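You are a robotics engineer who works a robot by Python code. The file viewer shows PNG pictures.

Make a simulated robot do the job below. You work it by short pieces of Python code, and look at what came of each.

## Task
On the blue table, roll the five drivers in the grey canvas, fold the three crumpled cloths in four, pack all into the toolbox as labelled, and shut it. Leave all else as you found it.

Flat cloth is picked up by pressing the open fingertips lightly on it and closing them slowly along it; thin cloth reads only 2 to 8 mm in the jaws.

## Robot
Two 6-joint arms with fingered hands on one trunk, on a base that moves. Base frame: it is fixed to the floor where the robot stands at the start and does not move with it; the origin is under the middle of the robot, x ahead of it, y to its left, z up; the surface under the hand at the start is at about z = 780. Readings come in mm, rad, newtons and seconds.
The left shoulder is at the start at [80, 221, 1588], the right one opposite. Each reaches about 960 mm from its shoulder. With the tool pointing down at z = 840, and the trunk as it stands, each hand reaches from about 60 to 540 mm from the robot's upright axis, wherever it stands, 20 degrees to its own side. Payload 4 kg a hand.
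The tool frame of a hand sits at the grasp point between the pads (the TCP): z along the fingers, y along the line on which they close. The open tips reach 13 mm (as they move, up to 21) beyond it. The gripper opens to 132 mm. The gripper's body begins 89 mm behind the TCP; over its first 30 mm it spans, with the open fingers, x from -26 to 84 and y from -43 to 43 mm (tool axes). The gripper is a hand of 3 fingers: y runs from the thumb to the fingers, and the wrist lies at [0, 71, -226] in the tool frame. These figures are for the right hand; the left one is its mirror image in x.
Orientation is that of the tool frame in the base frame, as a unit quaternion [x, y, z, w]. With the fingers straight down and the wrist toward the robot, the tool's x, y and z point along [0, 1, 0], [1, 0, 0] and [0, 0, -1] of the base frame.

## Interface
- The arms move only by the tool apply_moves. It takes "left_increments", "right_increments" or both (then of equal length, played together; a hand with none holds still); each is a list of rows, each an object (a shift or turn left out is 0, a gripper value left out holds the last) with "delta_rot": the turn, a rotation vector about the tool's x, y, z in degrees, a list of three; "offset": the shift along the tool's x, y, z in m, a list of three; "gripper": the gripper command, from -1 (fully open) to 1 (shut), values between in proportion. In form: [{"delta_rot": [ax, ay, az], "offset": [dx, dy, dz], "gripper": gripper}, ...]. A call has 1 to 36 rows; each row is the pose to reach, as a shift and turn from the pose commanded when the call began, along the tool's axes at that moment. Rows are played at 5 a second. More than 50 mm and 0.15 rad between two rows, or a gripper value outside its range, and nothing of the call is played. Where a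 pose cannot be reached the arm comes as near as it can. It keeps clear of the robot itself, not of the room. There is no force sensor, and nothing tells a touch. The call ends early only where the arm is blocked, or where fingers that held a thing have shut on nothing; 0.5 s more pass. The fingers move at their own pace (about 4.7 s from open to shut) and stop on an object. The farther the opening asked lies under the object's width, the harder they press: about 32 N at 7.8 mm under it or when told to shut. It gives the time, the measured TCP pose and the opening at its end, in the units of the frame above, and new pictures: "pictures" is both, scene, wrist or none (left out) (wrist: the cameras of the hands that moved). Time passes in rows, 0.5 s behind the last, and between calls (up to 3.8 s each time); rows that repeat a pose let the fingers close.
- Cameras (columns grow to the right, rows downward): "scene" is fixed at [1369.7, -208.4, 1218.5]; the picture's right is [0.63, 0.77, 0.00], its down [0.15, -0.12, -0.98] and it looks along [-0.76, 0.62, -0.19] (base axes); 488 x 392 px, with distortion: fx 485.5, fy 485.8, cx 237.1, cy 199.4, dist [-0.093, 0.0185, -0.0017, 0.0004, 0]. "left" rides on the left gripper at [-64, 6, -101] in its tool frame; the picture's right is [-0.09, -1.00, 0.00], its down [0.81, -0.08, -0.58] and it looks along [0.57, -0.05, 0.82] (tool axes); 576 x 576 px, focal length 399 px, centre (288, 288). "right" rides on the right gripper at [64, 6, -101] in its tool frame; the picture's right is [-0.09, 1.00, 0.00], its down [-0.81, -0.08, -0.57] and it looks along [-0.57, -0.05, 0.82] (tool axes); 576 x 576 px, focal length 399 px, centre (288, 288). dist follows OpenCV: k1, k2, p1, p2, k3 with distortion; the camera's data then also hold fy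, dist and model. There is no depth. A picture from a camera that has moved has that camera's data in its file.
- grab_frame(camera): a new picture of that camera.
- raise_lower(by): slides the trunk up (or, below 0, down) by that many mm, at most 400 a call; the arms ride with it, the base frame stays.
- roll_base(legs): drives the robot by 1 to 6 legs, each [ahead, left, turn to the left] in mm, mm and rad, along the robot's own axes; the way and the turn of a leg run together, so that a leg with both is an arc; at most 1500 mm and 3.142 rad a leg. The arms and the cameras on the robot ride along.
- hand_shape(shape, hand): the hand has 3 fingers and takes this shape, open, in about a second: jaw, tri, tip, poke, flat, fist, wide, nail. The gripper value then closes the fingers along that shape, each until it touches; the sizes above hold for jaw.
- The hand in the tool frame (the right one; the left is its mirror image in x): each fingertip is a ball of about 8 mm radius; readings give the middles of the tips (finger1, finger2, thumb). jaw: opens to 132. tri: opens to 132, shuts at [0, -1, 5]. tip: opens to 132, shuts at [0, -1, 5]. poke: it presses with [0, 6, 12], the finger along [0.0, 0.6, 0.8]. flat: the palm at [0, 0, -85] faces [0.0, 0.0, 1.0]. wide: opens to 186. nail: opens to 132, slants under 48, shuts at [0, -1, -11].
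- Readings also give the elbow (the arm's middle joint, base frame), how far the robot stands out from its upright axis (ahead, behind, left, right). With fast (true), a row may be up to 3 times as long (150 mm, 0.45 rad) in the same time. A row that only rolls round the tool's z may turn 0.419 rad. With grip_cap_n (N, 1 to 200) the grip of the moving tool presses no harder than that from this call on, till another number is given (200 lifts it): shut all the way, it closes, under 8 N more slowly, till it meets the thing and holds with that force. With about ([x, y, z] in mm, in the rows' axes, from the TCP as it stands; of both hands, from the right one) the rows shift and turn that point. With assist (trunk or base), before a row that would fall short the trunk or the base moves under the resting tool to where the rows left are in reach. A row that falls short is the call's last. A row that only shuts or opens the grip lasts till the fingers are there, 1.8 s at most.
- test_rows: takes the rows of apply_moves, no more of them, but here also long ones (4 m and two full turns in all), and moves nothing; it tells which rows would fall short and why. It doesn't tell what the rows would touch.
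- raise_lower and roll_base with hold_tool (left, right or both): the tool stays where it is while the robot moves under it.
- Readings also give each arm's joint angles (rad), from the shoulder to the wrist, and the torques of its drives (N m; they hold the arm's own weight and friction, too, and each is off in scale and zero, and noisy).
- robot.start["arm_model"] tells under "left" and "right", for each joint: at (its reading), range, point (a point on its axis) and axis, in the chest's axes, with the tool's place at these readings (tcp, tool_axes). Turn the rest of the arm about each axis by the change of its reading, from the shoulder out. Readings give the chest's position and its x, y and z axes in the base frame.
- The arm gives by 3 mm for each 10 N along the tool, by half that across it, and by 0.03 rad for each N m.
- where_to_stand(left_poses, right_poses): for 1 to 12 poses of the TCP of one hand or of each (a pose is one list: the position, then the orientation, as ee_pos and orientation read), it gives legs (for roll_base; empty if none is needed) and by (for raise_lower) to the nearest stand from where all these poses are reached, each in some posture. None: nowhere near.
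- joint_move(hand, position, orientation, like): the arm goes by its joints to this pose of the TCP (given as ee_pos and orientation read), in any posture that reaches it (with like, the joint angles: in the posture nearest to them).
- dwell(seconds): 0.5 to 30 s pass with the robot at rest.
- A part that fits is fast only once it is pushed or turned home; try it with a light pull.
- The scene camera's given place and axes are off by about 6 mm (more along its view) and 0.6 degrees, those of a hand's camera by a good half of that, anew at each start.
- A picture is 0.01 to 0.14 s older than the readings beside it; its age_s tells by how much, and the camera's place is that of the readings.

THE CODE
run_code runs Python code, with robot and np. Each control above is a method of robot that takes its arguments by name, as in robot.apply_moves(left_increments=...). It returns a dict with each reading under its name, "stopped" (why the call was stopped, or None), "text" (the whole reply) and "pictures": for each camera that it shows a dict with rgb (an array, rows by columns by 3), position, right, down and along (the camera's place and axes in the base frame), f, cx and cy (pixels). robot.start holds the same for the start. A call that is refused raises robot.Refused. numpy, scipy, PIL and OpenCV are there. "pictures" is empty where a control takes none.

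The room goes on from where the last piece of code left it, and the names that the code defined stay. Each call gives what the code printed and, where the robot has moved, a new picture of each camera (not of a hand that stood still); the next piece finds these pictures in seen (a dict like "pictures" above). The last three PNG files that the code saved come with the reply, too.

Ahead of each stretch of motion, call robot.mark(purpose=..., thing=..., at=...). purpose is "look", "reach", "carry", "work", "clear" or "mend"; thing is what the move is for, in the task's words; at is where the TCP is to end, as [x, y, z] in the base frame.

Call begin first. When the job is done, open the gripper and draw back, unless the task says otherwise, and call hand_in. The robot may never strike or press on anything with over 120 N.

Request:
begin()

```text
The code runs in /workdir/runs/start0.
t: 0.0
left_ee_pos: [728.9, 221.8, 1056.6]
left_orientation: [0.685, 0.685, 0.174, 0.175]
left_gripper_width: 131.9
left_shape: jaw
left_fingertips: [[-12.4, 74.1, 5.7], [12.1, 73.5, 4.9], [0.1, -74.5, 4.0]]
left_joint angles: [0.0, 0.639, 0.0, 0.99, 0.0, -1.824, 0.0]
left_joint torques: [-2.25, 27.85, 0.18, 9.47, 0.06, -0.08, 0.05]
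left_elbow: [334.0, 221.0, 1309.0]
right_ee_pos: [651.4, 52.5, 1176.7]
right_orientation: [0.707, 0.707, -0.003, -0.001]
right_gripper_width: 131.9
right_shape: jaw
right_fingertips: [[12.3, 73.6, 5.3], [-11.9, 74.0, 4.8], [0.4, -74.0, 4.0]]
right_joint angles: [-0.405, 1.307, 0.0, 0.012, 0.276, -1.965, 0.426]
right_joint torques: [0.28, 19.05, -0.26, 4.78, 0.25, -0.51, 0.03]
right_elbow: [422.0, -74.0, 1527.0]
trunk travel left (down, up): [-840.0, 0.0]
robot x, y, heading: [1.1, 3.3, 0.001]
stands out: [810.0, 290.0, 290.0, 310.0]
chest position: [6.2, 1.3, 1587.4]
chest axes: [[1.0, 0.0, -0.0039], [0.0, 1.0, -0.0008], [0.0039, 0.0008, 1.0]]
at 0 s; pictures: scene, right, left
```

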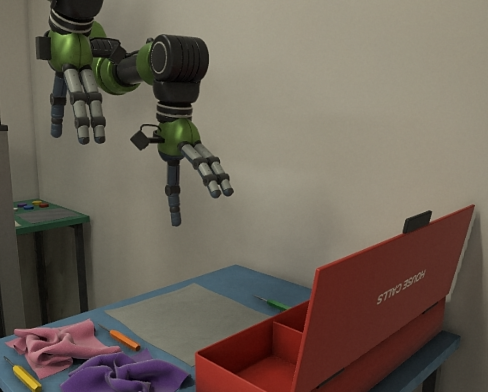

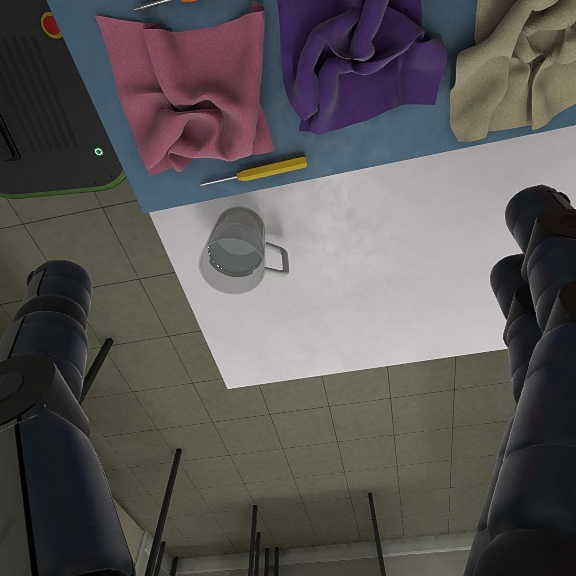

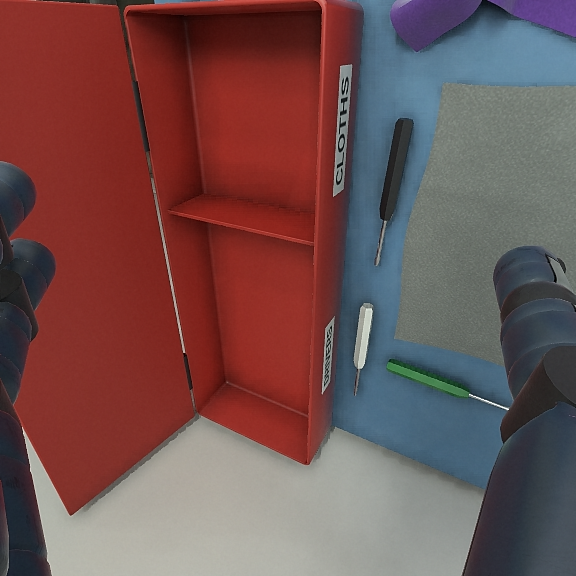

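```python
import numpy as np, cv2
from PIL import Image
s=robot.start
print(s.keys())
for k,v in s.items():
    if k not in('pictures','text'): print(k,v)
for c,p in s['pictures'].items():
    print(c,{k:(v if k!='rgb' else v.shape) for k,v in p.items()})
for c,p in s['pictures'].items():
    im=Image.fromarray(p['rgb']); im=im.resize((im.width*2,im.height*2),Image.LANCZOS); im.save(f'start_{c}.png')
print([m for m in dir(robot) if not m.startswith('_')])
```

```text
dict_keys(['stopped', 'text', 't', 'left_ee_pos', 'left_orientation', 'left_gripper_width', 'left_shape', 'left_fingertips', 'left_joint angles', 'left_joint torques', 'left_elbow', 'right_ee_pos', 'right_orientation', 'right_gripper_width', 'right_shape', 'right_fingertips', 'right_joint angles', 'right_joint torques', 'right_elbow', 'trunk travel left (down, up)', 'robot x, y, heading', 'stands out', 'chest position', 'chest axes', 'pictures', 'arm_model'])
stopped None
t 0.0
left_ee_pos [728.9, 221.8, 1056.6]
left_orientation [0.685, 0.685, 0.174, 0.175]
left_gripper_width 131.9
left_shape jaw
left_fingertips [[-12.4, 74.1, 5.7], [12.1, 73.5, 4.9], [0.1, -74.5, 4.0]]
left_joint angles [0.0, 0.639, 0.0, 0.99, 0.0, -1.824, 0.0]
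left_joint torques [-2.25, 27.85, 0.18, 9.47, 0.06, -0.08, 0.05]
left_elbow [334.0, 221.0, 1309.0]
right_ee_pos [651.4, 52.5, 1176.7]
right_orientation [0.707, 0.707, -0.003, -0.001]
right_gripper_width 131.9
right_shape jaw
right_fingertips [[12.3, 73.6, 5.3], [-11.9, 74.0, 4.8], [0.4, -74.0, 4.0]]
right_joint angles [-0.405, 1.307, 0.0, 0.012, 0.276, -1.965, 0.426]
right_joint torques [0.28, 19.05, -0.26, 4.78, 0.25, -0.51, 0.03]
right_elbow [422.0, -74.0, 1527.0]
trunk travel left (down, up) [-840.0, 0.0]
robot x, y, heading [1.1, 3.3, 0.001]
stands out [810.0, 290.0, 290.0, 310.0]
chest position [6.2, 1.3, 1587.4]
chest axes [[1.0, 0.0, -0.0039], [0.0, 1.0, -0.0008], [0.0039, 0.0008, 1.0]]
arm_model {'left': {'at': [0.00035, 0.63931, 0.0, 0.99047, 0.00052, -1.82457, -0.00017], 'range': [[-1.8675, 1.8675], [-1.15192, 2.16421], [0.0, 0.0], [0.03491, 2.56563], [-2.86234, 2.86234], [-2.00713, 2.00713], [-3.00197, 3.00197]], 'point': [[73.4, 219.4, 104.2], [73.8, 219.5, 0.6], [141.3, 219.6, -89.4], [329.1, 219.8, -276.7], [440.7, 219.9, -307.6], [672.8, 219.9, -293.0], [659.5, 220.0, -361.7]], 'axis': [[-0.0039, -0.0008, 1.0], [0.0003, -1.0, -0.0008], [0.0, 0.0, 0.0], [0.0003, -1.0, -0.0008], [-0.998, -0.0003, -0.0629], [0.0003, -1.0, -0.0004], [0.1897, -0.0003, 0.9818]], 'slides': [False, False, False, False, False, False, False], 'tcp': [720.6, 220.0, -524.6], 'tool_axes': [[-0.0001, 1.0, 0.0003], [0.8741, 0.0, 0.4858], [0.4858, 0.0003, -0.8741]]}, 'right': {'at': [-0.40439, 1.30795, 0.0, 0.01152, 0.27559, -1.96489, 0.42534], 'range': [[-1.8675, 1.8675], [-1.15192, 2.16421], [0.0, 0.0], [0.03491, 2.56563], [-2.86234, 2.86234], [-2.00713, 2.00713], [-3.00197, 3.00197]], 'point': [[73.4, -222.3, 103.9], [73.8, -222.2, 0.2], [173.8, -179.4, -28.6], [416.0, -75.8, -59.1], [505.0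, -37.7, -122.7], [712.3, 51.0, -179.7], [667.4, 50.9, -233.4]], 'axis': [[0.0039, 0.0008, -1.0], [0.3935, -0.9193, 0.0008], [0.0, 0.0, 0.0], [0.3935, -0.9193, 0.0008], [0.8914, 0.3813, -0.2449], [0.3174, -0.9111, -0.2631], [-0.641, -0.0017, -0.7676]], 'slides': [False, False, False, False, False, False, False], 'tcp': [642.1, 50.6, -405.4], 'tool_axes': [[-0.0008, 1.0, -0.0015], [1.0, 0.0008, 0.0024], [0.0024, -0.0015, -1.0]]}}
scene {'position': array([1369.7, -208.4, 1218.5]), 'right': array([0.6333, 0.7739, 0.    ]), 'down': array([ 0.1504, -0.1231, -0.9809]), 'along': array([-0.7591,  0.6213, -0.1944]), 'f': 485.5, 'cx': 237.1, 'cy': 199.4, 'fy': 485.8, 'dist': array([-0.093 ,  0.0185, -0.0017,  0.0004,  0.    ]), 'model': 'radial', 'age_s': 0.115, 'rgb': (392, 488, 3)}
right {'position': array([ 658. ,  117.5, 1277.3]), 'right': array([ 0.9958, -0.092 , -0.0057]), 'down': array([-0.0717, -0.8129,  0.578 ]), 'along': array([-0.0578, -0.5751, -0.816 ]), 'f': 398.8, 'cx': 288.0, 'cy': 288.0, 'age_s': 0.118, 'rgb': (576, 576, 3)}
left {'position': array([ 685.6,  158. , 1146.8]), 'right': array([-0.8744, -0.0932, -0.4761]), 'down': array([-0.3416,  0.815 ,  0.4679]), 'along': array([ 0.3445,  0.5718, -0.7446]), 'f': 398.8, 'cx': 288.0, 'cy': 288.0, 'age_s': 0.124, 'rgb': (576, 576, 3)}
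['Refused', 'start']
at 0 s; pictures: start_scene.png, start_right.png, start_left.png
```

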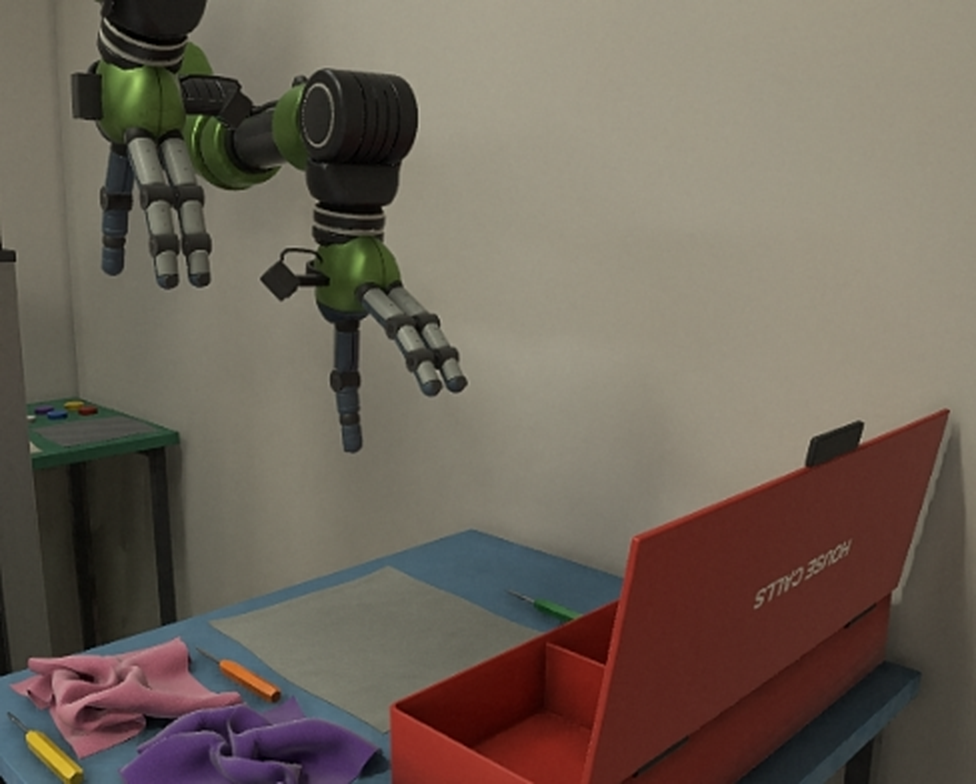

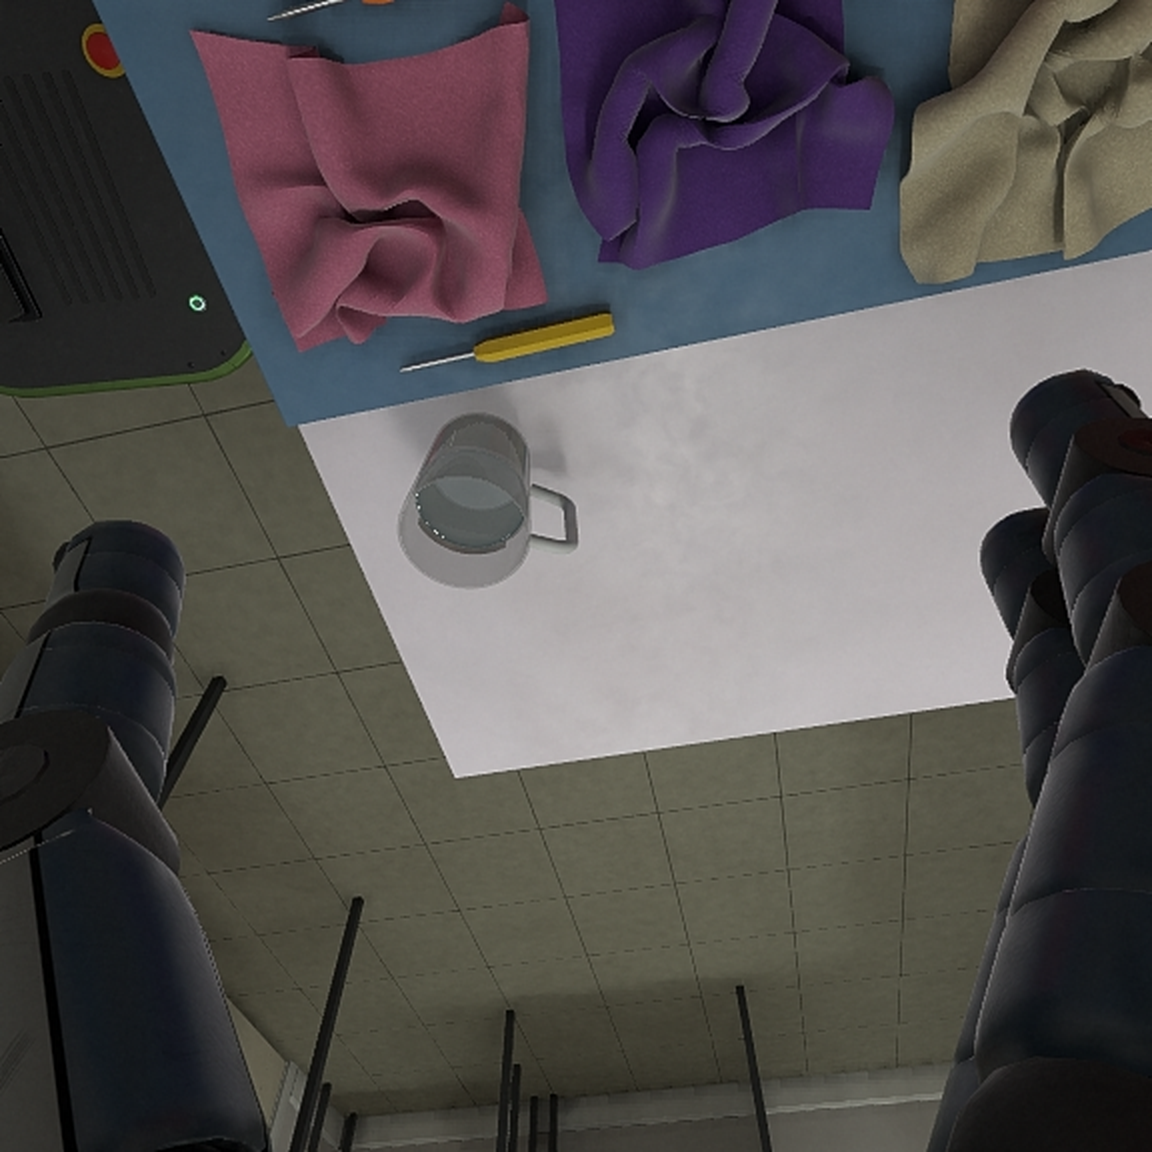

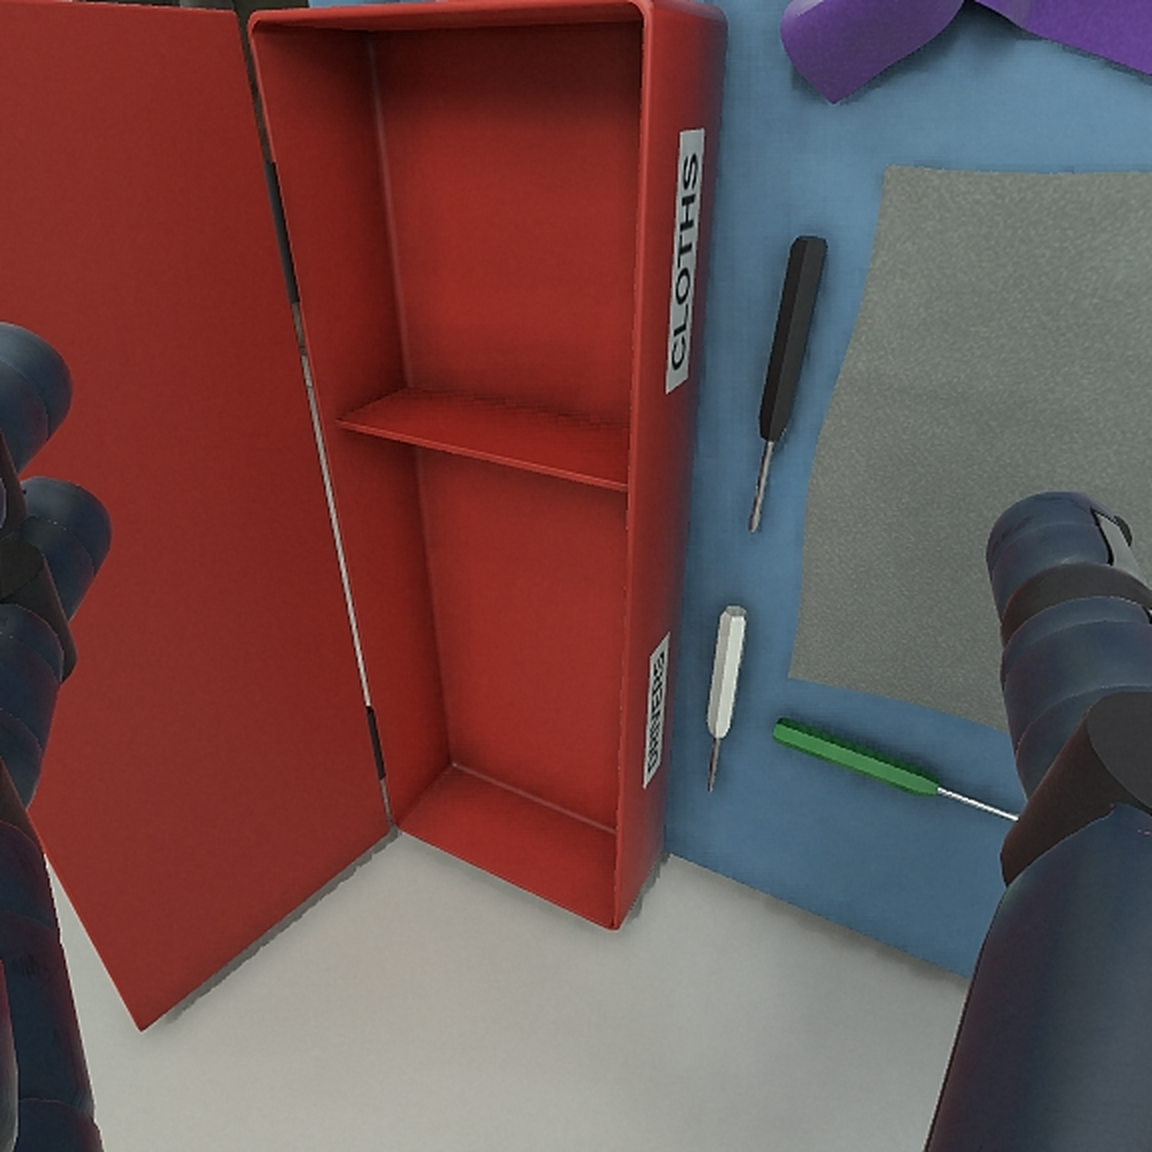

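```python
import numpy as np, cv2, time
from PIL import Image, ImageDraw
from scipy.spatial.transform import Rotation as R, Slerp
np.set_printoptions(precision=1,suppress=True,linewidth=160)
def proj(p,P):
    P=np.asarray(P,float); d=P-p['position']
    x=d@p['right']; y=d@p['down']; z=d@p['along']
    z=np.where(z<1e-3,np.nan,z)
    x=x/z;y=y/z
    if 'dist' in p and p['dist'] is not None:
        k1,k2,p1,p2,k3=p['dist']; r2=x*x+y*y
        f=1+k1*r2+k2*r2**2+k3*r2**3
        x,y=x*f+2*p1*x*y+p2*(r2+2*x*x), y*f+p1*(r2+2*y*y)+2*p2*x*y
    return np.stack([p['cx']+p['f']*x,p['cy']+p.get('fy',p['f'])*y],-1)
def ray(p,u,v):
    if 'dist' in p and p['dist'] is not None:
        K=np.array([[p['f'],0,p['cx']],[0,p.get('fy',p['f']),p['cy']],[0,0,1]])
        x,y=cv2.undistortPoints(np.array([[[u,v]]],float),K,np.array(p['dist']))[0,0]
    else: x=(u-p['cx'])/p['f']; y=(v-p['cy'])/p['f']
    d=p['along']+x*p['right']+y*p['down']; return d/np.linalg.norm(d)
def onz(p,u,v,z=780):
    d=ray(p,u,v); return p['position']+d*(z-p['position'][2])/d[2]
def tri(obs):
    A=np.zeros((3,3));b=np.zeros(3)
    for p,u,v in obs:
        d=ray(p,u,v);M=np.eye(3)-np.outer(d,d);A+=M;b+=M@p['position']
    X=np.linalg.solve(A,b)
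    return X,[float(np.linalg.norm(proj(p,X)-[u,v])) for p,u,v in obs]
def topdown(p,x0=300,x1=1150,y0=-350,y1=750,z=780,s=1.0,grid=50):
    # picture: up=+x, left=+y
    H=int((x1-x0)*s);W=int((y1-y0)*s)
    rr,cc=np.mgrid[0:H,0:W]
    P=np.stack([x1-rr/s,y1-cc/s,np.full(rr.shape,z,float)],-1)
    uv=np.nan_to_num(proj(p,P),nan=-10).astype(np.float32)
    im=cv2.remap(p['rgb'],uv[...,0],uv[...,1],cv2.INTER_CUBIC,borderValue=0)
    im=np.ascontiguousarray(im)
    if grid:
        ov=im.copy()
        for x in range(int(np.ceil(x0/grid)*grid),int(x1)+1,grid):
            r=int((x1-x)*s); cv2.line(ov,(0,r),(W,r),(255,255,255),1)
        for y in range(int(np.ceil(y0/grid)*grid),int(y1)+1,grid):
            c=int((y1-y)*s); cv2.line(ov,(c,0),(c,H),(255,255,255),1)
        im=cv2.addWeighted(ov,0.25,im,0.75,0)
        for x in range(int(np.ceil(x0/grid)*grid),int(x1)+1,grid):
            r=int((x1-x)*s); cv2.putText(im,str(x),(2,r-2),cv2.FONT_HERSHEY_SIMPLEX,0.4,(255,255,0),1)
        for y in range(int(np.ceil(y0/grid)*grid),int(y1)+1,grid):
            c=int((y1-y)*s); cv2.putText(im,str(y),(c+2,12),cv2.FONT_HERSHEY_SIMPLEX,0.4,(255,255,0),1)
    return im
def save(im,n): Image.fromarray(im).save(n)
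P0=robot.start['pictures']
for c in P0: save(topdown(P0[c]),f'td_{c}.png')
```

```text
at 0 s; pictures: td_scene.png, td_right.png, td_left.png
```

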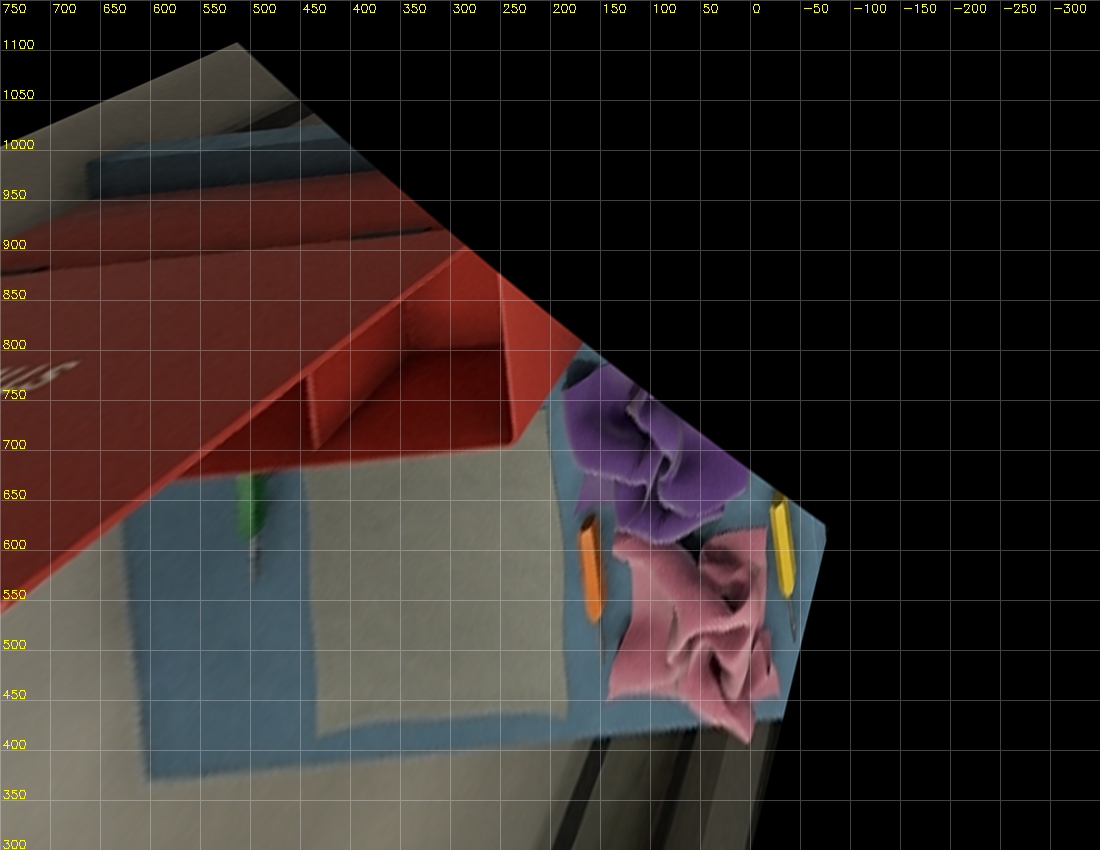

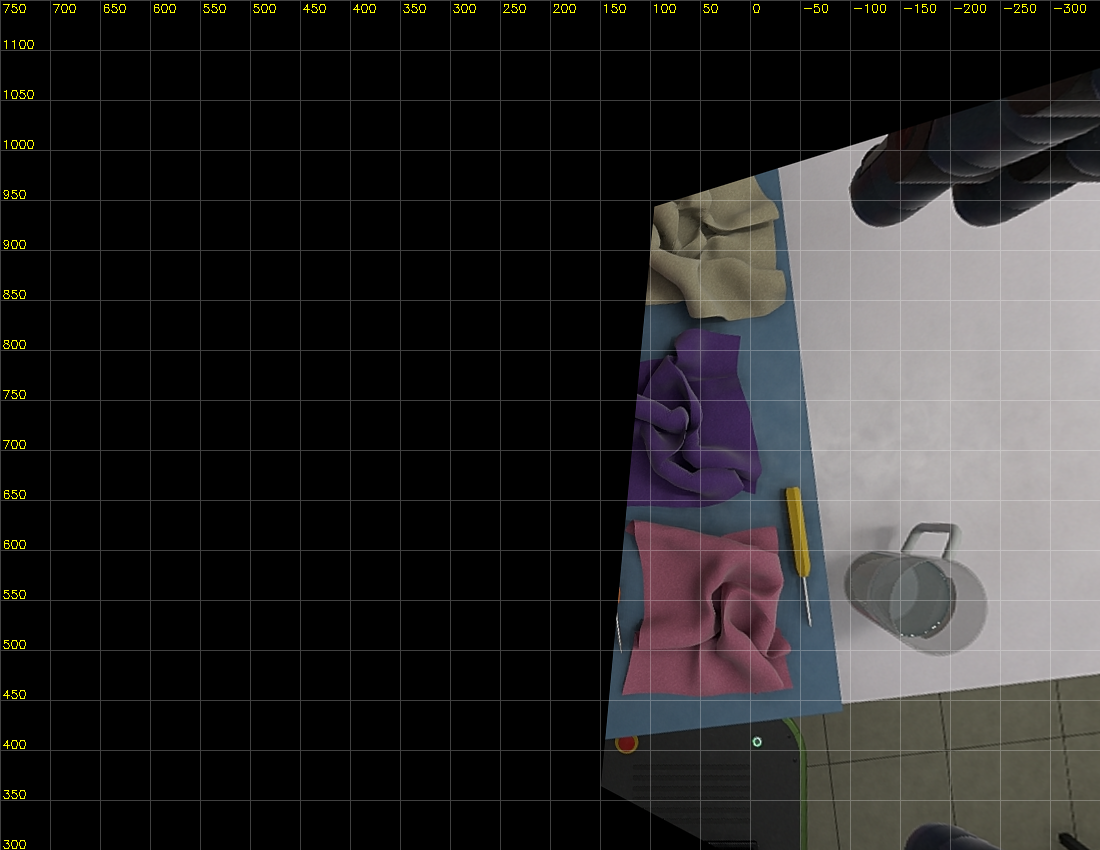

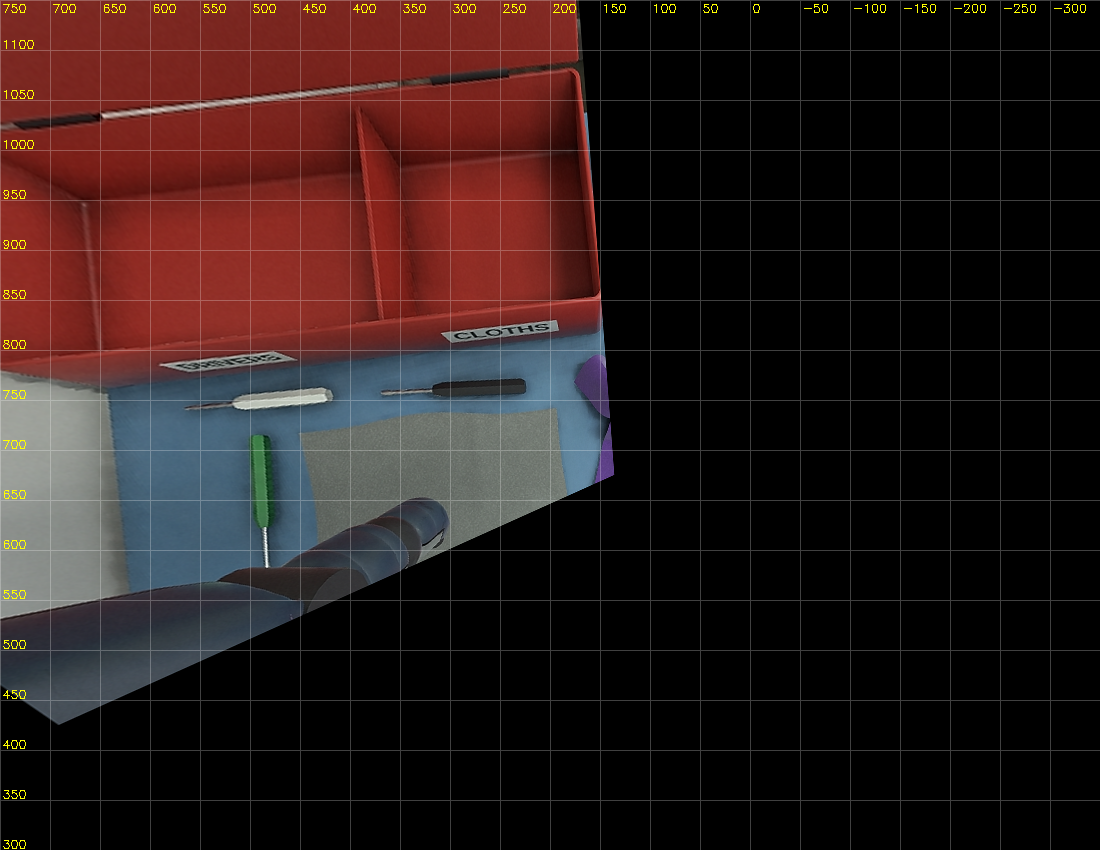

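```python
AM=robot.start['arm_model']
JI=[0,1,3,4,5,6]
def rotm(a,t):
    a=a/np.linalg.norm(a);K=np.array([[0,-a[2],a[1]],[a[2],0,-a[0]],[-a[1],a[0],0]]);return np.eye(3)+np.sin(t)*K+(1-np.cos(t))*K@K
ARM={}
for h in('left','right'):
    m=AM[h]
    ARM[h]=dict(at=np.array(m['at'])[JI],rng=np.array(m['range'])[JI],pt=np.array(m['point'])[JI],ax=np.array([np.array(a)/np.linalg.norm(a) for a in np.array(m['axis'])[JI]]),tcp=np.array(m['tcp']),Rt=R.from_matrix(np.array(m['tool_axes']).T).as_matrix())
def fk(h,q,full=False):
    A=ARM[h];Rm=np.eye(3);t=np.zeros(3);pts=[];axs=[]
    for i in range(6):
        pts.append(Rm@A['pt'][i]+t);axs.append(Rm@A['ax'][i])
        Ri=rotm(A['ax'][i],q[i]-A['at'][i]);ti=A['pt'][i]-Ri@A['pt'][i]
        t=Rm@ti+t;Rm=Rm@Ri
    p=Rm@A['tcp']+t;Ro=Rm@A['Rt']
    return (p,Ro,np.array(pts),np.array(axs)) if full else (p,Ro)
for h in('left','right'):
    p,Ro,pts,axs=fk(h,np.zeros(6),True)
    print(h,'zero pose',p);print(np.round(Ro,3).tolist());print(pts);print(np.round(axs,3).tolist())
    print('in tool: ',(pts[3:]-p)@Ro, np.round(axs[5]@Ro,3).tolist())
    print(np.round(R.from_quat(robot.start[h+'_orientation']).as_matrix(),3).tolist(),np.round(ARM[h]['Rt'],3).tolist())
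# table geometry
pr,pl,ps=P0['right'],P0['left'],P0['scene']
print('near right corner',onz(pr,287/2,427/2))
print('right edge far',onz(pr,1151/2,251/2))
print('near edge',onz(pr,90/2,0))
print('near left corner scene',onz(ps,471/2,530/2), 'far left',onz(ps,921/2,673/2))
print('left edge',onz(pl,668/2,853/2),onz(pl,968/2,982/2))
print('canvas far-left corner',onz(pl,788/2,679/2),'far-right',onz(pl,886/2,165/2))
print('canvas near',onz(ps,388/2,566/2),onz(ps,209/2,622/2))
print('box rim front right',tri([(pl,648/2,2/2),(ps,393/2,706/2)]))
print('divider front',tri([(pl,628/2,488/2),(ps,546/2,645/2)]))
print('lid far-left top',tri([(pl,141/2,1030/2),(ps,948/2,409/2)]))
print('pink corner',tri([(pr,191/2,30/2),(ps,180/2,637/2)]))
print('orange tip',tri([(pr,269/2,19/2),(ps,196/2,648/2)]))
print('yellow tip',tri([(pr,401/2,370/2),(ps,8/2,713/2)]))
```

```text
left zero pose [ 168.4  220.2 -934.4]
[[0.0, 0.764, 0.646], [1.0, -0.001, 0.0], [0.001, 0.646, -0.764]]
[[  73.4  219.4  104.2]
 [  73.8  219.5    0.6]
 [ 113.2  219.8 -374.3]
 [  75.8  219.9 -483.8]
 [  76.7  220.1 -716.4]
 [  76.9  220.2 -786.4]]
[[-0.004, -0.001, 1.0], [-0.0, -1.0, -0.001], [-0.0, -1.0, -0.001], [-0.004, -0.001, 1.0], [-0.0, -1.0, -0.001], [-0.004, -0.001, 1.0]]
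in tool:  [[   0.   220.2 -403.8]
 [  -0.    70.7 -225.7]
 [   0.1   25.7 -172.1]] [-0.0, 0.643, -0.766]
[[0.0, 0.878, 0.478], [1.0, 0.0, -0.001], [-0.001, 0.478, -0.878]] [[-0.0, 0.874, 0.486], [1.0, -0.0, 0.0], [0.0, 0.486, -0.874]]
right zero pose [ 168.2 -221.4 -934.7]
[[-0.0, 0.764, 0.646], [1.0, -0.0, 0.001], [0.001, 0.646, -0.764]]
[[  73.4 -222.3  103.9]
 [  73.8 -222.2    0.2]
 [ 113.3 -221.9 -374.6]
 [  75.7 -221.8 -484.2]
 [  76.6 -221.6 -716.8]
 [  76.8 -221.5 -786.8]]
[[0.004, 0.001, -1.0], [0.0, -1.0, -0.001], [0.0, -1.0, -0.001], [0.004, 0.001, -1.0], [0.0, -1.0, -0.001], [0.004, 0.001, -1.0]]
in tool:  [[  -0.   220.3 -403.7]
 [  -0.    70.7 -225.5]
 [   0.    25.7 -171.9]] [-0.0, -0.643, 0.766]
[[-0.0, 1.0, -0.006], [1.0, -0.0, -0.003], [-0.003, -0.006, -1.0]] [[-0.001, 1.0, 0.002], [1.0, 0.001, -0.001], [-0.002, 0.002, -1.0]]
near right corner [439.4 -92.8 780. ]
right edge far [982.7 -28.6 780. ]
near edge [410.2 145.  780. ]
near left corner scene [376.8 598.5 780. ] far left [989.5 661.7 780. ]
left edge [757.6 644.  780. ] [557.2 624.1 780. ]
canvas far-left corner [716.4 453.1 780. ] far-right [742.2 194.2 780. ]
canvas near [418.4 431.4 780. ] [437.2 184.  780. ]
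box rim front right (array([821.2, 156.2, 854.5]), [8.886351021162579, 3.304924600730193])
divider front (array([805., 333., 845.]), [1.4752298650043005, 0.7504291168341869])
lid far-left top (array([ 982.9,  672.9, 1040.9]), [2.4722589903029144, 1.2255689504155587])
pink corner (array([462.3, 133.7, 786.2]), [7.321485733157591, 3.1642257838288823])
orange tip (array([504. , 134. , 789.5]), [6.8007320335777734, 2.9573397680369853])
yellow tip (array([530.4, -51.7, 792.1]), [3.618271070339659, 2.612300563800616])
at 0 s; pictures: none, as the robot has not moved
```

```python
TH=np.radians(6.3);O=np.array([439.4,-92.8,0.])
RT=R.from_euler('z',TH).as_matrix()
def W(p): return O+np.asarray(p,float)@RT.T      # table -> base
def T(p): return (np.asarray(p,float)-O)@RT      # base -> table
def tcam(p):
    q=dict(p);q['position']=T(p['position'])
    for k in('right','down','along'): q[k]=np.asarray(p[k])@RT
    return q
tr,tl,ts=tcam(pr),tcam(pl),tcam(ps)
print('green table corner',onz(ts,179/2,433/2,780),onz(ts,179/2,433/2,900),onz(ts,30/2,456/2,780),onz(ts,100/2,400/2,780))
print('mast edge',[ (ts['position']+ray(ts,18,250)*t).round() for t in (1300,1400,1500,1600)])
print('jug base',onz(tr,483/2,455/2,780))
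for z in (840,860,880,900,920): print(z,'rim c',onz(tr,466/2,517/2,z),'rim r',np.linalg.norm(onz(tr,399/2,522/2,z)-onz(tr,533/2,512/2,z))/2)
for z in (100,200,300): print('base',z,onz(pr,0,396/2,z),onz(pr,200/2,383/2,z),onz(pr,250/2,345/2,z),'estop',onz(pr,104/2,50/2,z))
print('box floor',[onz(tl,u/2,v/2,783).round() for u,v in((372,32),(407,389),(452,765),(616,831))])
print('box rim',[onz(tl,u/2,v/2,860).round() for u,v in((252,22),(648,2),(397,828),(615,930))])
print('box front foot',[onz(tl,u/2,v/2,780).round() for u,v in((726,20),(668,853))])
def ik(h,p,Ro,q0,it=60):
    q=np.array(q0,float)
    for _ in range(it):
        pp,Rr,pts,axs=fk(h,q,True)
        e=np.r_[(p-pp)/300,R.from_matrix(Ro@Rr.T).as_rotvec()]
        if np.linalg.norm(e)<1e-4: break
        J=np.r_[np.cross(axs,pp-pts).T/300,axs.T]
        dq=np.linalg.solve(J.T@J+1e-4*np.eye(6),J.T@e)
        n=np.abs(dq).max()
        if n>0.4:dq*=0.4/n
        q+=dq
    return q,np.linalg.norm(e)
def ori(yaw,pitch=0,roll=0):
    # tool pointing down, y (thumb->fingers) at angle yaw from +u; then lean: pitch>0 points the tips to +u, roll>0 points the tips to +v
    c,s=np.cos(np.radians(yaw)),np.sin(np.radians(yaw))
    y=np.array([c,s,0]);z=np.array([0,0,-1.]);M=np.c_[np.cross(y,z),y,z]
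    return R.from_euler('x',roll,degrees=True).as_matrix()@R.from_euler('y',-pitch,degrees=True).as_matrix()@M
def aik(h,p,Ro):
    # analytic seed + refine; chest frame; unflipped wrist (q5<0), elbow down
    w=p+Ro@np.array([0,70.7,-225.6]);sy=220 if h=='left' else -222
    d=w-np.array([73.8,sy,0]);yaw=np.arctan2(d[1],d[0]);r=np.hypot(d[0],d[1]);D=np.hypot(r,d[2])
    L1,L2=376.9,344.0
    if D>L1+L2-1: return None
    el=np.pi-np.arccos((L1**2+L2**2-D*D)/(2*L1*L2))
    a=np.arctan2(r,-d[2])-np.arccos((L1**2+D*D-L2**2)/(2*L1*D))
    q=np.array([yaw if h=='left' else -yaw,a-0.105,el+0.105+0.107,0,0,0])
    _,R0,_,ax=fk(h,q,True)
    sg=1 if h=='left' else -1
    f=-sg*ax[3]; fl=Ro@np.array([0,-0.643,0.766])
    q[4]=-np.arccos(np.clip(f@fl,-1,1))
    n=np.cross(fl,f);n/=np.linalg.norm(n)
    q[3]=np.arctan2(np.cross(ax[4],n)@ax[3],ax[4]@n)
    _,R1,_,ax=fk(h,q,True)
    q[5]=R.from_matrix(Ro@R1.T).as_rotvec()@ax[5]
    q,e=ik(h,p,Ro,q,10)
    q[5]=(q[5]+np.pi)%(2*np.pi)-np.pi
    return q if e<2e-3 else None
def marg(h,q):
    r=ARM[h]['rng'].copy();r[2,0]=0.3
    return np.minimum(q-r[:,0],r[:,1]-q)
def chk(h,p,Ro,st):
    q=aik(h,np.array(p,float)-st,Ro)
    if q is None: return 'far'
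    m=marg(h,q);return f"{'OK ' if m.min()>0 else 'NO '}{np.round(q,2).tolist()}"
for zc in (1400,1330,1260):
    st=np.array([-330,320,zc]);print('chest',zc)
    for n,h,p,o in [('yellow','right',(185,27,793),ori(90)),('orange','right',(175,225,793),ori(90)),('orange-','right',(175,225,793),ori(-90)),
      ('green','left',(290,555,793),ori(-90)),('green+','left',(290,555,793),ori(90)),('white','left',(375,520,793),ori(0)),('white far','left',(375,520,793),ori(180)),('black','left',(362,320,793),ori(180)),('black r','right',(362,320,793),ori(180)),
      ('place0','right',(100,340,793),ori(0)),('place180','right',(100,340,793),ori(180)),('place0','left',(100,440,793),ori(0)),('place180','left',(100,440,793),ori(180)),('edge180','left',(40,450,793),ori(180)),('end','left',(330,450,810),ori(180)),
      ('box','left',(500,540,810),ori(180)),('boxc','right',(540,300,810),ori(180)),('beige','right',(560,60,793),ori(180,10)),('lift','left',(200,450,1060),ori(180)),('lift','left',(200,450,1060),ori(135))]:
        print('  ',n,h,chk(h,p,o,st))
```

```text
green table corner [-809.6  702.8  780. ] [-338.5  451.1  900. ] [-836.6  415.   780. ] [-1249.1   739.    780. ]
mast edge [array([-264.,  210.,  867.]), array([-355.,  243.,  840.]), array([-445.,  276.,  813.]), array([-536.,  309.,  786.])]
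jug base [124.5 -46.5 780. ]
840 rim c [116.1 -58.8 840. ] rim r 43.328155428202294
860 rim c [121.8 -47.7 860. ] rim r 41.34653386734236
880 rim c [127.5 -36.5 880. ] rim r 39.36491230648246
900 rim c [133.1 -25.3 900. ] rim r 37.38329074562253
920 rim c [138.8 -14.2 920. ] rim r 35.401669184762596
base 100 [-292.5 -288.8  100. ] [  28.2 -296.3  100. ] [ 125.1 -245.   100. ] estop [ 66.5 132.7 100. ]
base 200 [-211.7 -254.3  200. ] [  81.7 -261.2  200. ] [ 170.4 -214.2  200. ] estop [116.7 131.4 200. ]
base 300 [-131.  -219.8  300. ] [ 135.2 -226.   300. ] [ 215.7 -183.4  300. ] estop [167.  130.1 300. ]
box floor [array([581., 204., 783.]), array([586., 382., 783.]), array([586., 697., 783.]), array([437., 694., 783.])]
box rim [array([579., 203., 860.]), array([401., 202., 860.]), array([579., 689., 860.]), array([401., 687., 860.])]
box front foot [array([403., 203., 780.]), array([397., 697., 780.])]
chest 1400
   yellow right OK [0.0, 0.16, 1.47, -0.7, -1.62, -1.61]
   orange right OK [-0.43, 0.25, 1.34, -0.66, -1.86, -1.25]
   orange- right OK [-0.13, 0.14, 1.49, 0.69, -1.54, 1.71]
   green left OK [-0.1, 0.49, 0.98, -0.69, -1.56, -1.43]
   green+ left OK [0.16, 0.51, 0.95, 0.69, -1.59, 1.38]
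   white left far
   white far left NO [-0.04, 0.54, 0.9, -0.03, -0.75, -3.09]
   black left OK [-0.38, 0.68, 0.66, -0.37, -0.72, -2.56]
   black r right OK [-0.39, 0.68, 0.66, -0.38, -0.72, -2.55]
   place0 right NO [-0.52, 0.3, 1.27, 0.4, -2.17, 0.64]
   place180 right OK [-0.71, -0.02, 1.68, -0.47, -1.14, -2.35]
   place0 left NO [-0.23, 0.15, 1.48, 0.2, -2.31, 0.31]
   place180 left OK [-0.34, -0.22, 1.87, -0.25, -1.01, -2.74]
   edge180 left OK [-0.38, -0.38, 2.0, -0.29, -0.98, -2.68]
   end left OK [-0.17, 0.4, 1.18, -0.14, -0.9, -2.92]
   box left far
   boxc right far
   beige right far
   lift left OK [-0.23, 0.29, 2.14, -0.15, -1.74, -2.99]
   lift left OK [-0.1, 0.31, 2.1, 0.44, -1.81, 2.69]
chest 1330
   yellow right OK [0.0, 0.17, 1.66, -0.72, -1.77, -1.74]
   orange right NO [-0.43, 0.26, 1.54, -0.71, -2.02, -1.39]
   orange- right OK [-0.13, 0.15, 1.68, 0.7, -1.69, 1.84]
   green left OK [-0.1, 0.47, 1.22, -0.7, -1.73, -1.57]
   green+ left OK [0.16, 0.48, 1.2, 0.7, -1.76, 1.53]
   white left far
   white far left NO [-0.04, 0.51, 1.16, -0.03, -0.97, -3.1]
   black left OK [-0.38, 0.61, 0.99, -0.29, -0.96, -2.67]
   black r right OK [-0.39, 0.61, 0.98, -0.3, -0.96, -2.67]
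   place0 right NO [-0.52, 0.3, 1.48, 0.47, -2.36, 0.75]
   place180 right OK [-0.7, -0.01, 1.87, -0.44, -1.32, -2.45]
   place0 left NO [-0.23, 0.16, 1.67, 0.25, -2.5, 0.38]
   place180 left OK [-0.34, -0.2, 2.06, -0.23, -1.21, -2.79]
   edge180 left OK [-0.38, -0.37, 2.2, -0.26, -1.18, -2.74]
   end left OK [-0.17, 0.4, 1.39, -0.12, -1.1, -2.95]
   box left far
   boxc right far
   beige right far
   lift left NO [-0.23, 0.44, 2.19, -0.16, -1.93, -3.02]
   lift left OK [-0.1, 0.46, 2.14, 0.46, -1.99, 2.78]
chest 1260
   yellow right OK [0.0, 0.21, 1.81, -0.75, -1.91, -1.88]
   orange right NO [-0.43, 0.3, 1.69, -0.78, -2.16, -1.54]
   orange- right OK [-0.13, 0.2, 1.83, 0.72, -1.84, 1.97]
   green left OK [-0.1, 0.49, 1.39, -0.73, -1.87, -1.7]
   green+ left OK [0.16, 0.5, 1.37, 0.74, -1.9, 1.66]
   white left far
   white far left NO [-0.04, 0.53, 1.33, -0.02, -1.17, -3.1]
   black left OK [-0.38, 0.62, 1.18, -0.26, -1.15, -2.73]
   black r right OK [-0.39, 0.62, 1.18, -0.27, -1.15, -2.73]
   place0 right NO [-0.52, 0.34, 1.63, 0.58, -2.52, 0.9]
   place180 right OK [-0.7, 0.05, 2.02, -0.43, -1.51, -2.54]
   place0 left NO [-0.23, 0.2, 1.82, 0.35, -2.69, 0.49]
   place180 left OK [-0.34, -0.14, 2.22, -0.22, -1.42, -2.84]
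   edge180 left OK [-0.38, -0.31, 2.37, -0.24, -1.4, -2.8]
   end left OK [-0.17, 0.43, 1.53, -0.11, -1.28, -2.98]
   box left far
   boxc right far
   beige right far
   lift left NO [-0.23, 0.61, 2.19, -0.17, -2.11, -3.05]
   lift left NO [-0.1, 0.62, 2.15, 0.51, -2.14, 2.87]
at 0 s; pictures: none, as the robot has not moved
```

```python
def ends(p,a,b,z=788):
    A=onz(p,a[0]/2,a[1]/2,z);B=onz(p,b[0]/2,b[1]/2,z);d=B-A
    return A.round(1),B.round(1),round(float(np.linalg.norm(d)),1),round(float(np.degrees(np.arctan2(d[1],d[0]))),1)
print('black',ends(tl,(809,243),(771,441)),ends(tl,(809,243),(753,532)))
print('white',ends(tl,(734,612),(717,738)),ends(tl,(734,612),(710,792)))
print('green',ends(tl,(779,731),(939,791)))
print('yellow',ends(tr,(613,324),(475,354)),ends(tr,(613,324),(401,370)))
print('orange',ends(tr,(400,-5),(269,19)),ends(ts,(276,695),(196,648)),ends(ts,(276,695),(220,663)))
print('canvas',[onz(tl,u/2,v/2,782).round() for u,v in((886,165),(870,280),(820,440),(806,540),(788,679),(1005,733),(1150,171))],[onz(ts,u/2,v/2,782).round() for u,v in((388,566),(209,622),(388,730))])
def chk2(h,p,Ro,st):
    q=aik(h,np.array(p,float)-st,Ro)
    if q is None: return 'far'
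    m=marg(h,q);_,_,pts,_=fk(h,q,True)
    return f"{'OK ' if m.min()>0.03 else 'NO '}{np.round(q,2).tolist()} elbow {(pts[2]+st).round()} wrist {(pts[4]+st).round()}"
for st in (np.array([-270,340,1400]),):
    print('chest',st)
    for n,h,p,o in [('yellow','right',(200,27,793),ori(90)),('orange','right',(190,225,793),ori(90)),('orange up','right',(190,225,880),ori(90)),
      ('green','left',(290,555,793),ori(270)),('green up','left',(290,555,900),ori(270)),('white','left',(370,495,793),ori(180,10)),('black','left',(360,310,793),ori(180)),
      ('pl','right',(236,452,793),ori(180)),('pl','left',(248,330,793),ori(180))]+[(f'roll{a}',h,(230,390+s*55,805),ori(180,a,-s*8)) for h,s in(('left',1),('right',-1)) for a in(-25,0,20,40,60)]:
        print('  ',n,h,chk2(h,p,o,st))
```

```text
black (array([356.3, 281.3, 788. ]), array([361. , 370.3, 788. ]), 89.1, 87.0) (array([356.3, 281.3, 788. ]), array([363.9, 420.7, 788. ]), 139.6, 86.9)
white (array([368.6, 472.1, 788. ]), array([369.5, 566.2, 788. ]), 94.1, 89.5) (array([368.6, 472.1, 788. ]), array([369.8, 613.3, 788. ]), 141.2, 89.5)
green (array([333.7, 544.6, 788. ]), array([245.4, 549. , 788. ]), 88.4, 177.1)
yellow (array([228.4,  27.4, 788. ]), array([140.1,  26.1, 788. ]), 88.3, -179.1) (array([228.4,  27.4, 788. ]), array([ 91.1,  25.4, 788. ]), 137.3, -179.1)
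orange (array([153.3, 209.5, 788. ]), array([ 85.4, 213.5, 788. ]), 68.0, 176.7) (array([227. , 226.7, 788. ]), array([ 90.6, 224.1, 788. ]), 136.4, -178.9) (array([227. , 226.7, 788. ]), array([136.1, 224. , 788. ]), 90.9, -178.3)
canvas [array([332., 252., 782.]), array([330., 295., 782.]), array([339., 368., 782.]), array([338., 422., 782.]), array([335., 511., 782.]), array([225., 503., 782.]), array([245., 251., 782.])] [array([ 41., 520., 782.]), array([ 32., 273., 782.]), array([336., 266., 782.])]
chest [-270  340 1400]
   yellow right OK [0.05, 0.04, 1.62, -0.7, -1.6, -1.67] elbow [-144.  115. 1027.] wrist [ 200.   98. 1019.]
   orange right OK [-0.43, 0.11, 1.53, -0.66, -1.9, -1.28] elbow [-122.  152. 1032.] wrist [ 190.  296. 1019.]
   orange up right NO [-0.43, 0.13, 1.75, -0.74, -2.09, -1.45] elbow [-116.  155. 1034.] wrist [ 190.  296. 1106.]
   green left OK [-0.15, 0.3, 1.27, -0.69, -1.67, -1.46] elbow [ -48.  537. 1055.] wrist [ 290.  484. 1019.]
   green up left OK [-0.15, 0.32, 1.56, -0.74, -1.91, -1.66] elbow [ -43.  536. 1057.] wrist [ 290.  484. 1126.]
   white left OK [-0.14, 0.22, 1.34, -0.17, -0.7, -2.92] elbow [ -77.  543. 1043.] wrist [ 261.  495. 1003.]
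   black left OK [-0.48, 0.48, 1.0, -0.39, -0.88, -2.51] elbow [ -11.  464. 1087.] wrist [ 289.  310. 1019.]
   pl right OK [-0.75, 0.31, 1.27, -0.51, -1.09, -2.26] elbow [ -86.  219. 1054.] wrist [ 165.  452. 1019.]
   pl left OK [-0.55, 0.15, 1.48, -0.4, -1.05, -2.49] elbow [-115.  511. 1036.] wrist [ 177.  330. 1019.]
   roll-25 left OK [-0.18, 0.22, 1.44, 0.09, -1.38, -2.95] elbow [ -77.  539. 1044.] wrist [ 261.  477. 1037.]
   roll0 left OK [-0.23, -0.05, 1.74, -0.05, -0.99, -2.85] elbow [-176.  555. 1024.] wrist [ 159.  476. 1028.]
   roll20 left OK [-0.31, -0.23, 1.8, -0.37, -0.57, -2.55] elbow [-240.  574. 1027.] wrist [ 86. 471. 991.]
   roll40 left OK [-0.41, -0.32, 1.7, -1.58, -0.38, -1.35] elbow [-271.  593. 1033.] wrist [ 31. 463. 931.]
   roll60 left OK [-0.51, -0.3, 1.44, -2.36, -0.79, -0.57] elbow [-260.  596. 1031.] wrist [ -1. 452. 856.]
   roll-25 right OK [-0.38, 0.3, 1.32, 0.03, -1.34, -2.74] elbow [ -57.  174. 1054.] wrist [ 261.  302. 1037.]
   roll0 right OK [-0.48, 0.05, 1.63, -0.24, -1.01, -2.55] elbow [-145.  144. 1028.] wrist [ 159.  304. 1028.]
   roll20 right OK [-0.6, -0.11, 1.69, -0.7, -0.73, -2.14] elbow [-197.  116. 1023.] wrist [ 86. 309. 991.]
   roll40 right OK [-0.72, -0.18, 1.58, -1.5, -0.69, -1.38] elbow [-217.   98. 1024.] wrist [ 31. 317. 931.]
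   roll60 right OK [-0.83, -0.14, 1.31, -2.08, -1.01, -0.82] elbow [-205.  107. 1024.] wrist [ -1. 328. 856.]
at 0 s; pictures: none, as the robot has not moved
```

```python
from scipy.interpolate import PchipInterpolator
S={'last':robot.start};CMD={};LOG=[];TIPS=[];PIC={}
def meas(h,r=None):
    r=r or S['last'];return T(r[h+'_ee_pos']),RT.T@R.from_quat(r[h+'_orientation']).as_matrix()
def params(M,yaw_ref=0):
    z=M[:,2];pitch=np.degrees(np.arcsin(z[0]));roll=np.degrees(np.arctan2(z[1],-z[2]))
    L=R.from_euler('x',roll,degrees=True).as_matrix()@R.from_euler('y',-pitch,degrees=True).as_matrix()
    y=L.T@M[:,1];yaw=np.degrees(np.arctan2(y[1],y[0]));yaw=yaw_ref+(yaw-yaw_ref+180)%360-180
    return np.array([yaw,pitch,roll])
def sync(hs=('left','right')):
    for h in hs:
        p,M=meas(h);old=CMD.get(h)
        CMD[h]=np.r_[p,params(M,old[3] if old is not None else 0),old[6] if old is not None else 132]
def chest():
    r=S['last'];return T(r['chest position']),RT.T@np.array(r['chest axes']).T
def status(hs=('left','right')):
    r=S['last']
    for h in hs:
        p,M=meas(h);c=CMD[h]
        print(f"{h}: at {p} ang {params(M,c[3])} err {p-c[:3]} {params(M,c[3])-c[3:6]} w {r[h+'_gripper_width']} (cmd {c[6]:.0f}) tips {r[h+'_fingertips']}\n    q {r[h+'_joint angles']} tq {r[h+'_joint torques']}")
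    print('t',r['t'],'chest',chest()[0],'stopped',r['stopped'])
def took(r):
    S['last']=r;LOG.append(r)
    for h in('left','right'):
        if h+'_fingertips' in r: TIPS.append((h,r[h+'_shape'],r[h+'_gripper_width'],np.array(r[h+'_fingertips'])))
    return r
def snap(*cs):
    out=[]
    for c in cs:
        r=robot.grab_frame(camera=c);p=tcam(r['pictures'][c]);PIC[c]=p
        if c!='scene': p['tool']=meas(c);p['tips']=np.array(S['last'][c+'_fingertips'])
        out.append(p)
    return out if len(out)>1 else out[0]
def mark(purpose,thing,p): robot.mark(purpose=purpose,thing=thing,at=[float(x) for x in W(np.array(p[:3],float))])
def base_to(u,v,head=0,hold=None):
    x,y,a=S['last']['robot x, y, heading'];g=W([u,v,0]);th=TH+np.radians(head)-a
    d=np.array([[np.cos(a),np.sin(a)],[-np.sin(a),np.cos(a)]])@(g[:2]-[x,y])
    if abs(th)>1e-3:
        V=np.array([[np.sin(th),-(1-np.cos(th))],[1-np.cos(th),np.sin(th)]])/th;d=np.linalg.solve(V,d)
    kw={'hold_tool':hold} if hold else {}
    r=took(robot.roll_base(legs=[[float(d[0]),float(d[1]),float(th)]],**kw));sync()
    x,y,a=r['robot x, y, heading'];print('base',T([x,y,0])[:2],round(np.degrees(a-TH),2),r['stopped']);return r
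sync();status()
robot.mark(purpose='reach',thing='drivers',at=[float(x) for x in W([458,549,1057])])
r=base_to(-270,330);status();print(r['text'])
```

```text
left: at [ 322.3  280.9 1056.6] ang [-7.2 28.4 -3.5] err [0. 0. 0.] [0. 0. 0.] w 131.9 (cmd 132) tips [[-12.4, 74.1, 5.7], [12.1, 73.5, 4.9], [0.1, -74.5, 4.0]]
    q [0.0, 0.639, 0.0, 0.99, 0.0, -1.824, 0.0] tq [-2.25, 27.85, 0.18, 9.47, 0.06, -0.08, 0.05]
right: at [ 226.7  121.2 1176.7] ang [-6.3 -0.3 -0.1] err [0. 0. 0.] [0. 0. 0.] w 131.9 (cmd 132) tips [[12.3, 73.6, 5.3], [-11.9, 74.0, 4.8], [0.4, -74.0, 4.0]]
    q [-0.405, 1.307, 0.0, 0.012, 0.276, -1.965, 0.426] tq [0.28, 19.05, -0.26, 4.78, 0.25, -0.51, 0.03]
t 0.0 chest [-420.3  141.1 1587.4] stopped None
base [-268.4  324.7] 0.12 None
left: at [ 457.6  549.4 1057.2] ang [ 0.2 28.6  0. ] err [0. 0. 0.] [0. 0. 0.] w 131.9 (cmd 132) tips [[-12.4, 74.1, 5.7], [12.1, 73.5, 4.9], [0.1, -74.5, 4.0]]
    q [0.0, 0.637, 0.0, 0.995, 0.002, -1.827, 0.0] tq [-3.03, 27.84, 0.21, 9.36, 0.02, -0.07, 0.06]
right: at [ 380.8  380.5 1176.7] ang [ 0.2 -0.4 -0.2] err [0. 0. 0.] [0. 0. 0.] w 131.9 (cmd 132) tips [[12.3, 73.6, 5.3], [-11.9, 74.0, 4.8], [0.4, -74.0, 4.0]]
    q [-0.405, 1.304, 0.0, 0.019, 0.276, -1.97, 0.428] tq [0.81, 19.31, -0.47, 5.73, 0.25, -0.51, -0.12]
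t 2.6 chest [-264.3  328.1 1587.4] stopped None
t: 2.6
left_ee_pos: [833.9, 503.5, 1057.2]
left_orientation: [0.645, 0.723, 0.184, 0.165]
left_gripper_width: 131.9
left_shape: jaw
left_fingertips: [[-12.4, 74.1, 5.7], [12.1, 73.5, 4.9], [0.1, -74.5, 4.0]]
left_joint angles: [0.0, 0.637, 0.0, 0.995, 0.002, -1.827, 0.0]
left_joint torques: [-3.03, 27.84, 0.21, 9.36, 0.02, -0.07, 0.06]
left_elbow: [442.0, 459.0, 1309.0]
right_ee_pos: [776.1, 327.2, 1176.7]
right_orientation: [0.666, 0.746, -0.004, -0.001]
right_gripper_width: 131.9
right_shape: jaw
right_fingertips: [[12.3, 73.6, 5.3], [-11.9, 74.0, 4.8], [0.4, -74.0, 4.0]]
right_joint angles: [-0.405, 1.304, 0.0, 0.019, 0.276, -1.97, 0.428]
right_joint torques: [0.81, 19.31, -0.47, 5.73, 0.25, -0.51, -0.12]
right_elbow: [562.0, 175.0, 1525.0]
trunk travel left (down, up): [-840.0, 0.0]
robot x, y, heading: [137.0, 200.5, 0.112]
stands out: [810.0, 290.0, 290.0, 310.0]
chest position: [140.7, 204.3, 1587.4]
chest axes: [[0.9938, 0.1116, -0.004], [-0.1116, 0.9938, -0.0008], [0.0038, 0.0012, 1.0]]
at 3 s; pictures: scene, right, left
```

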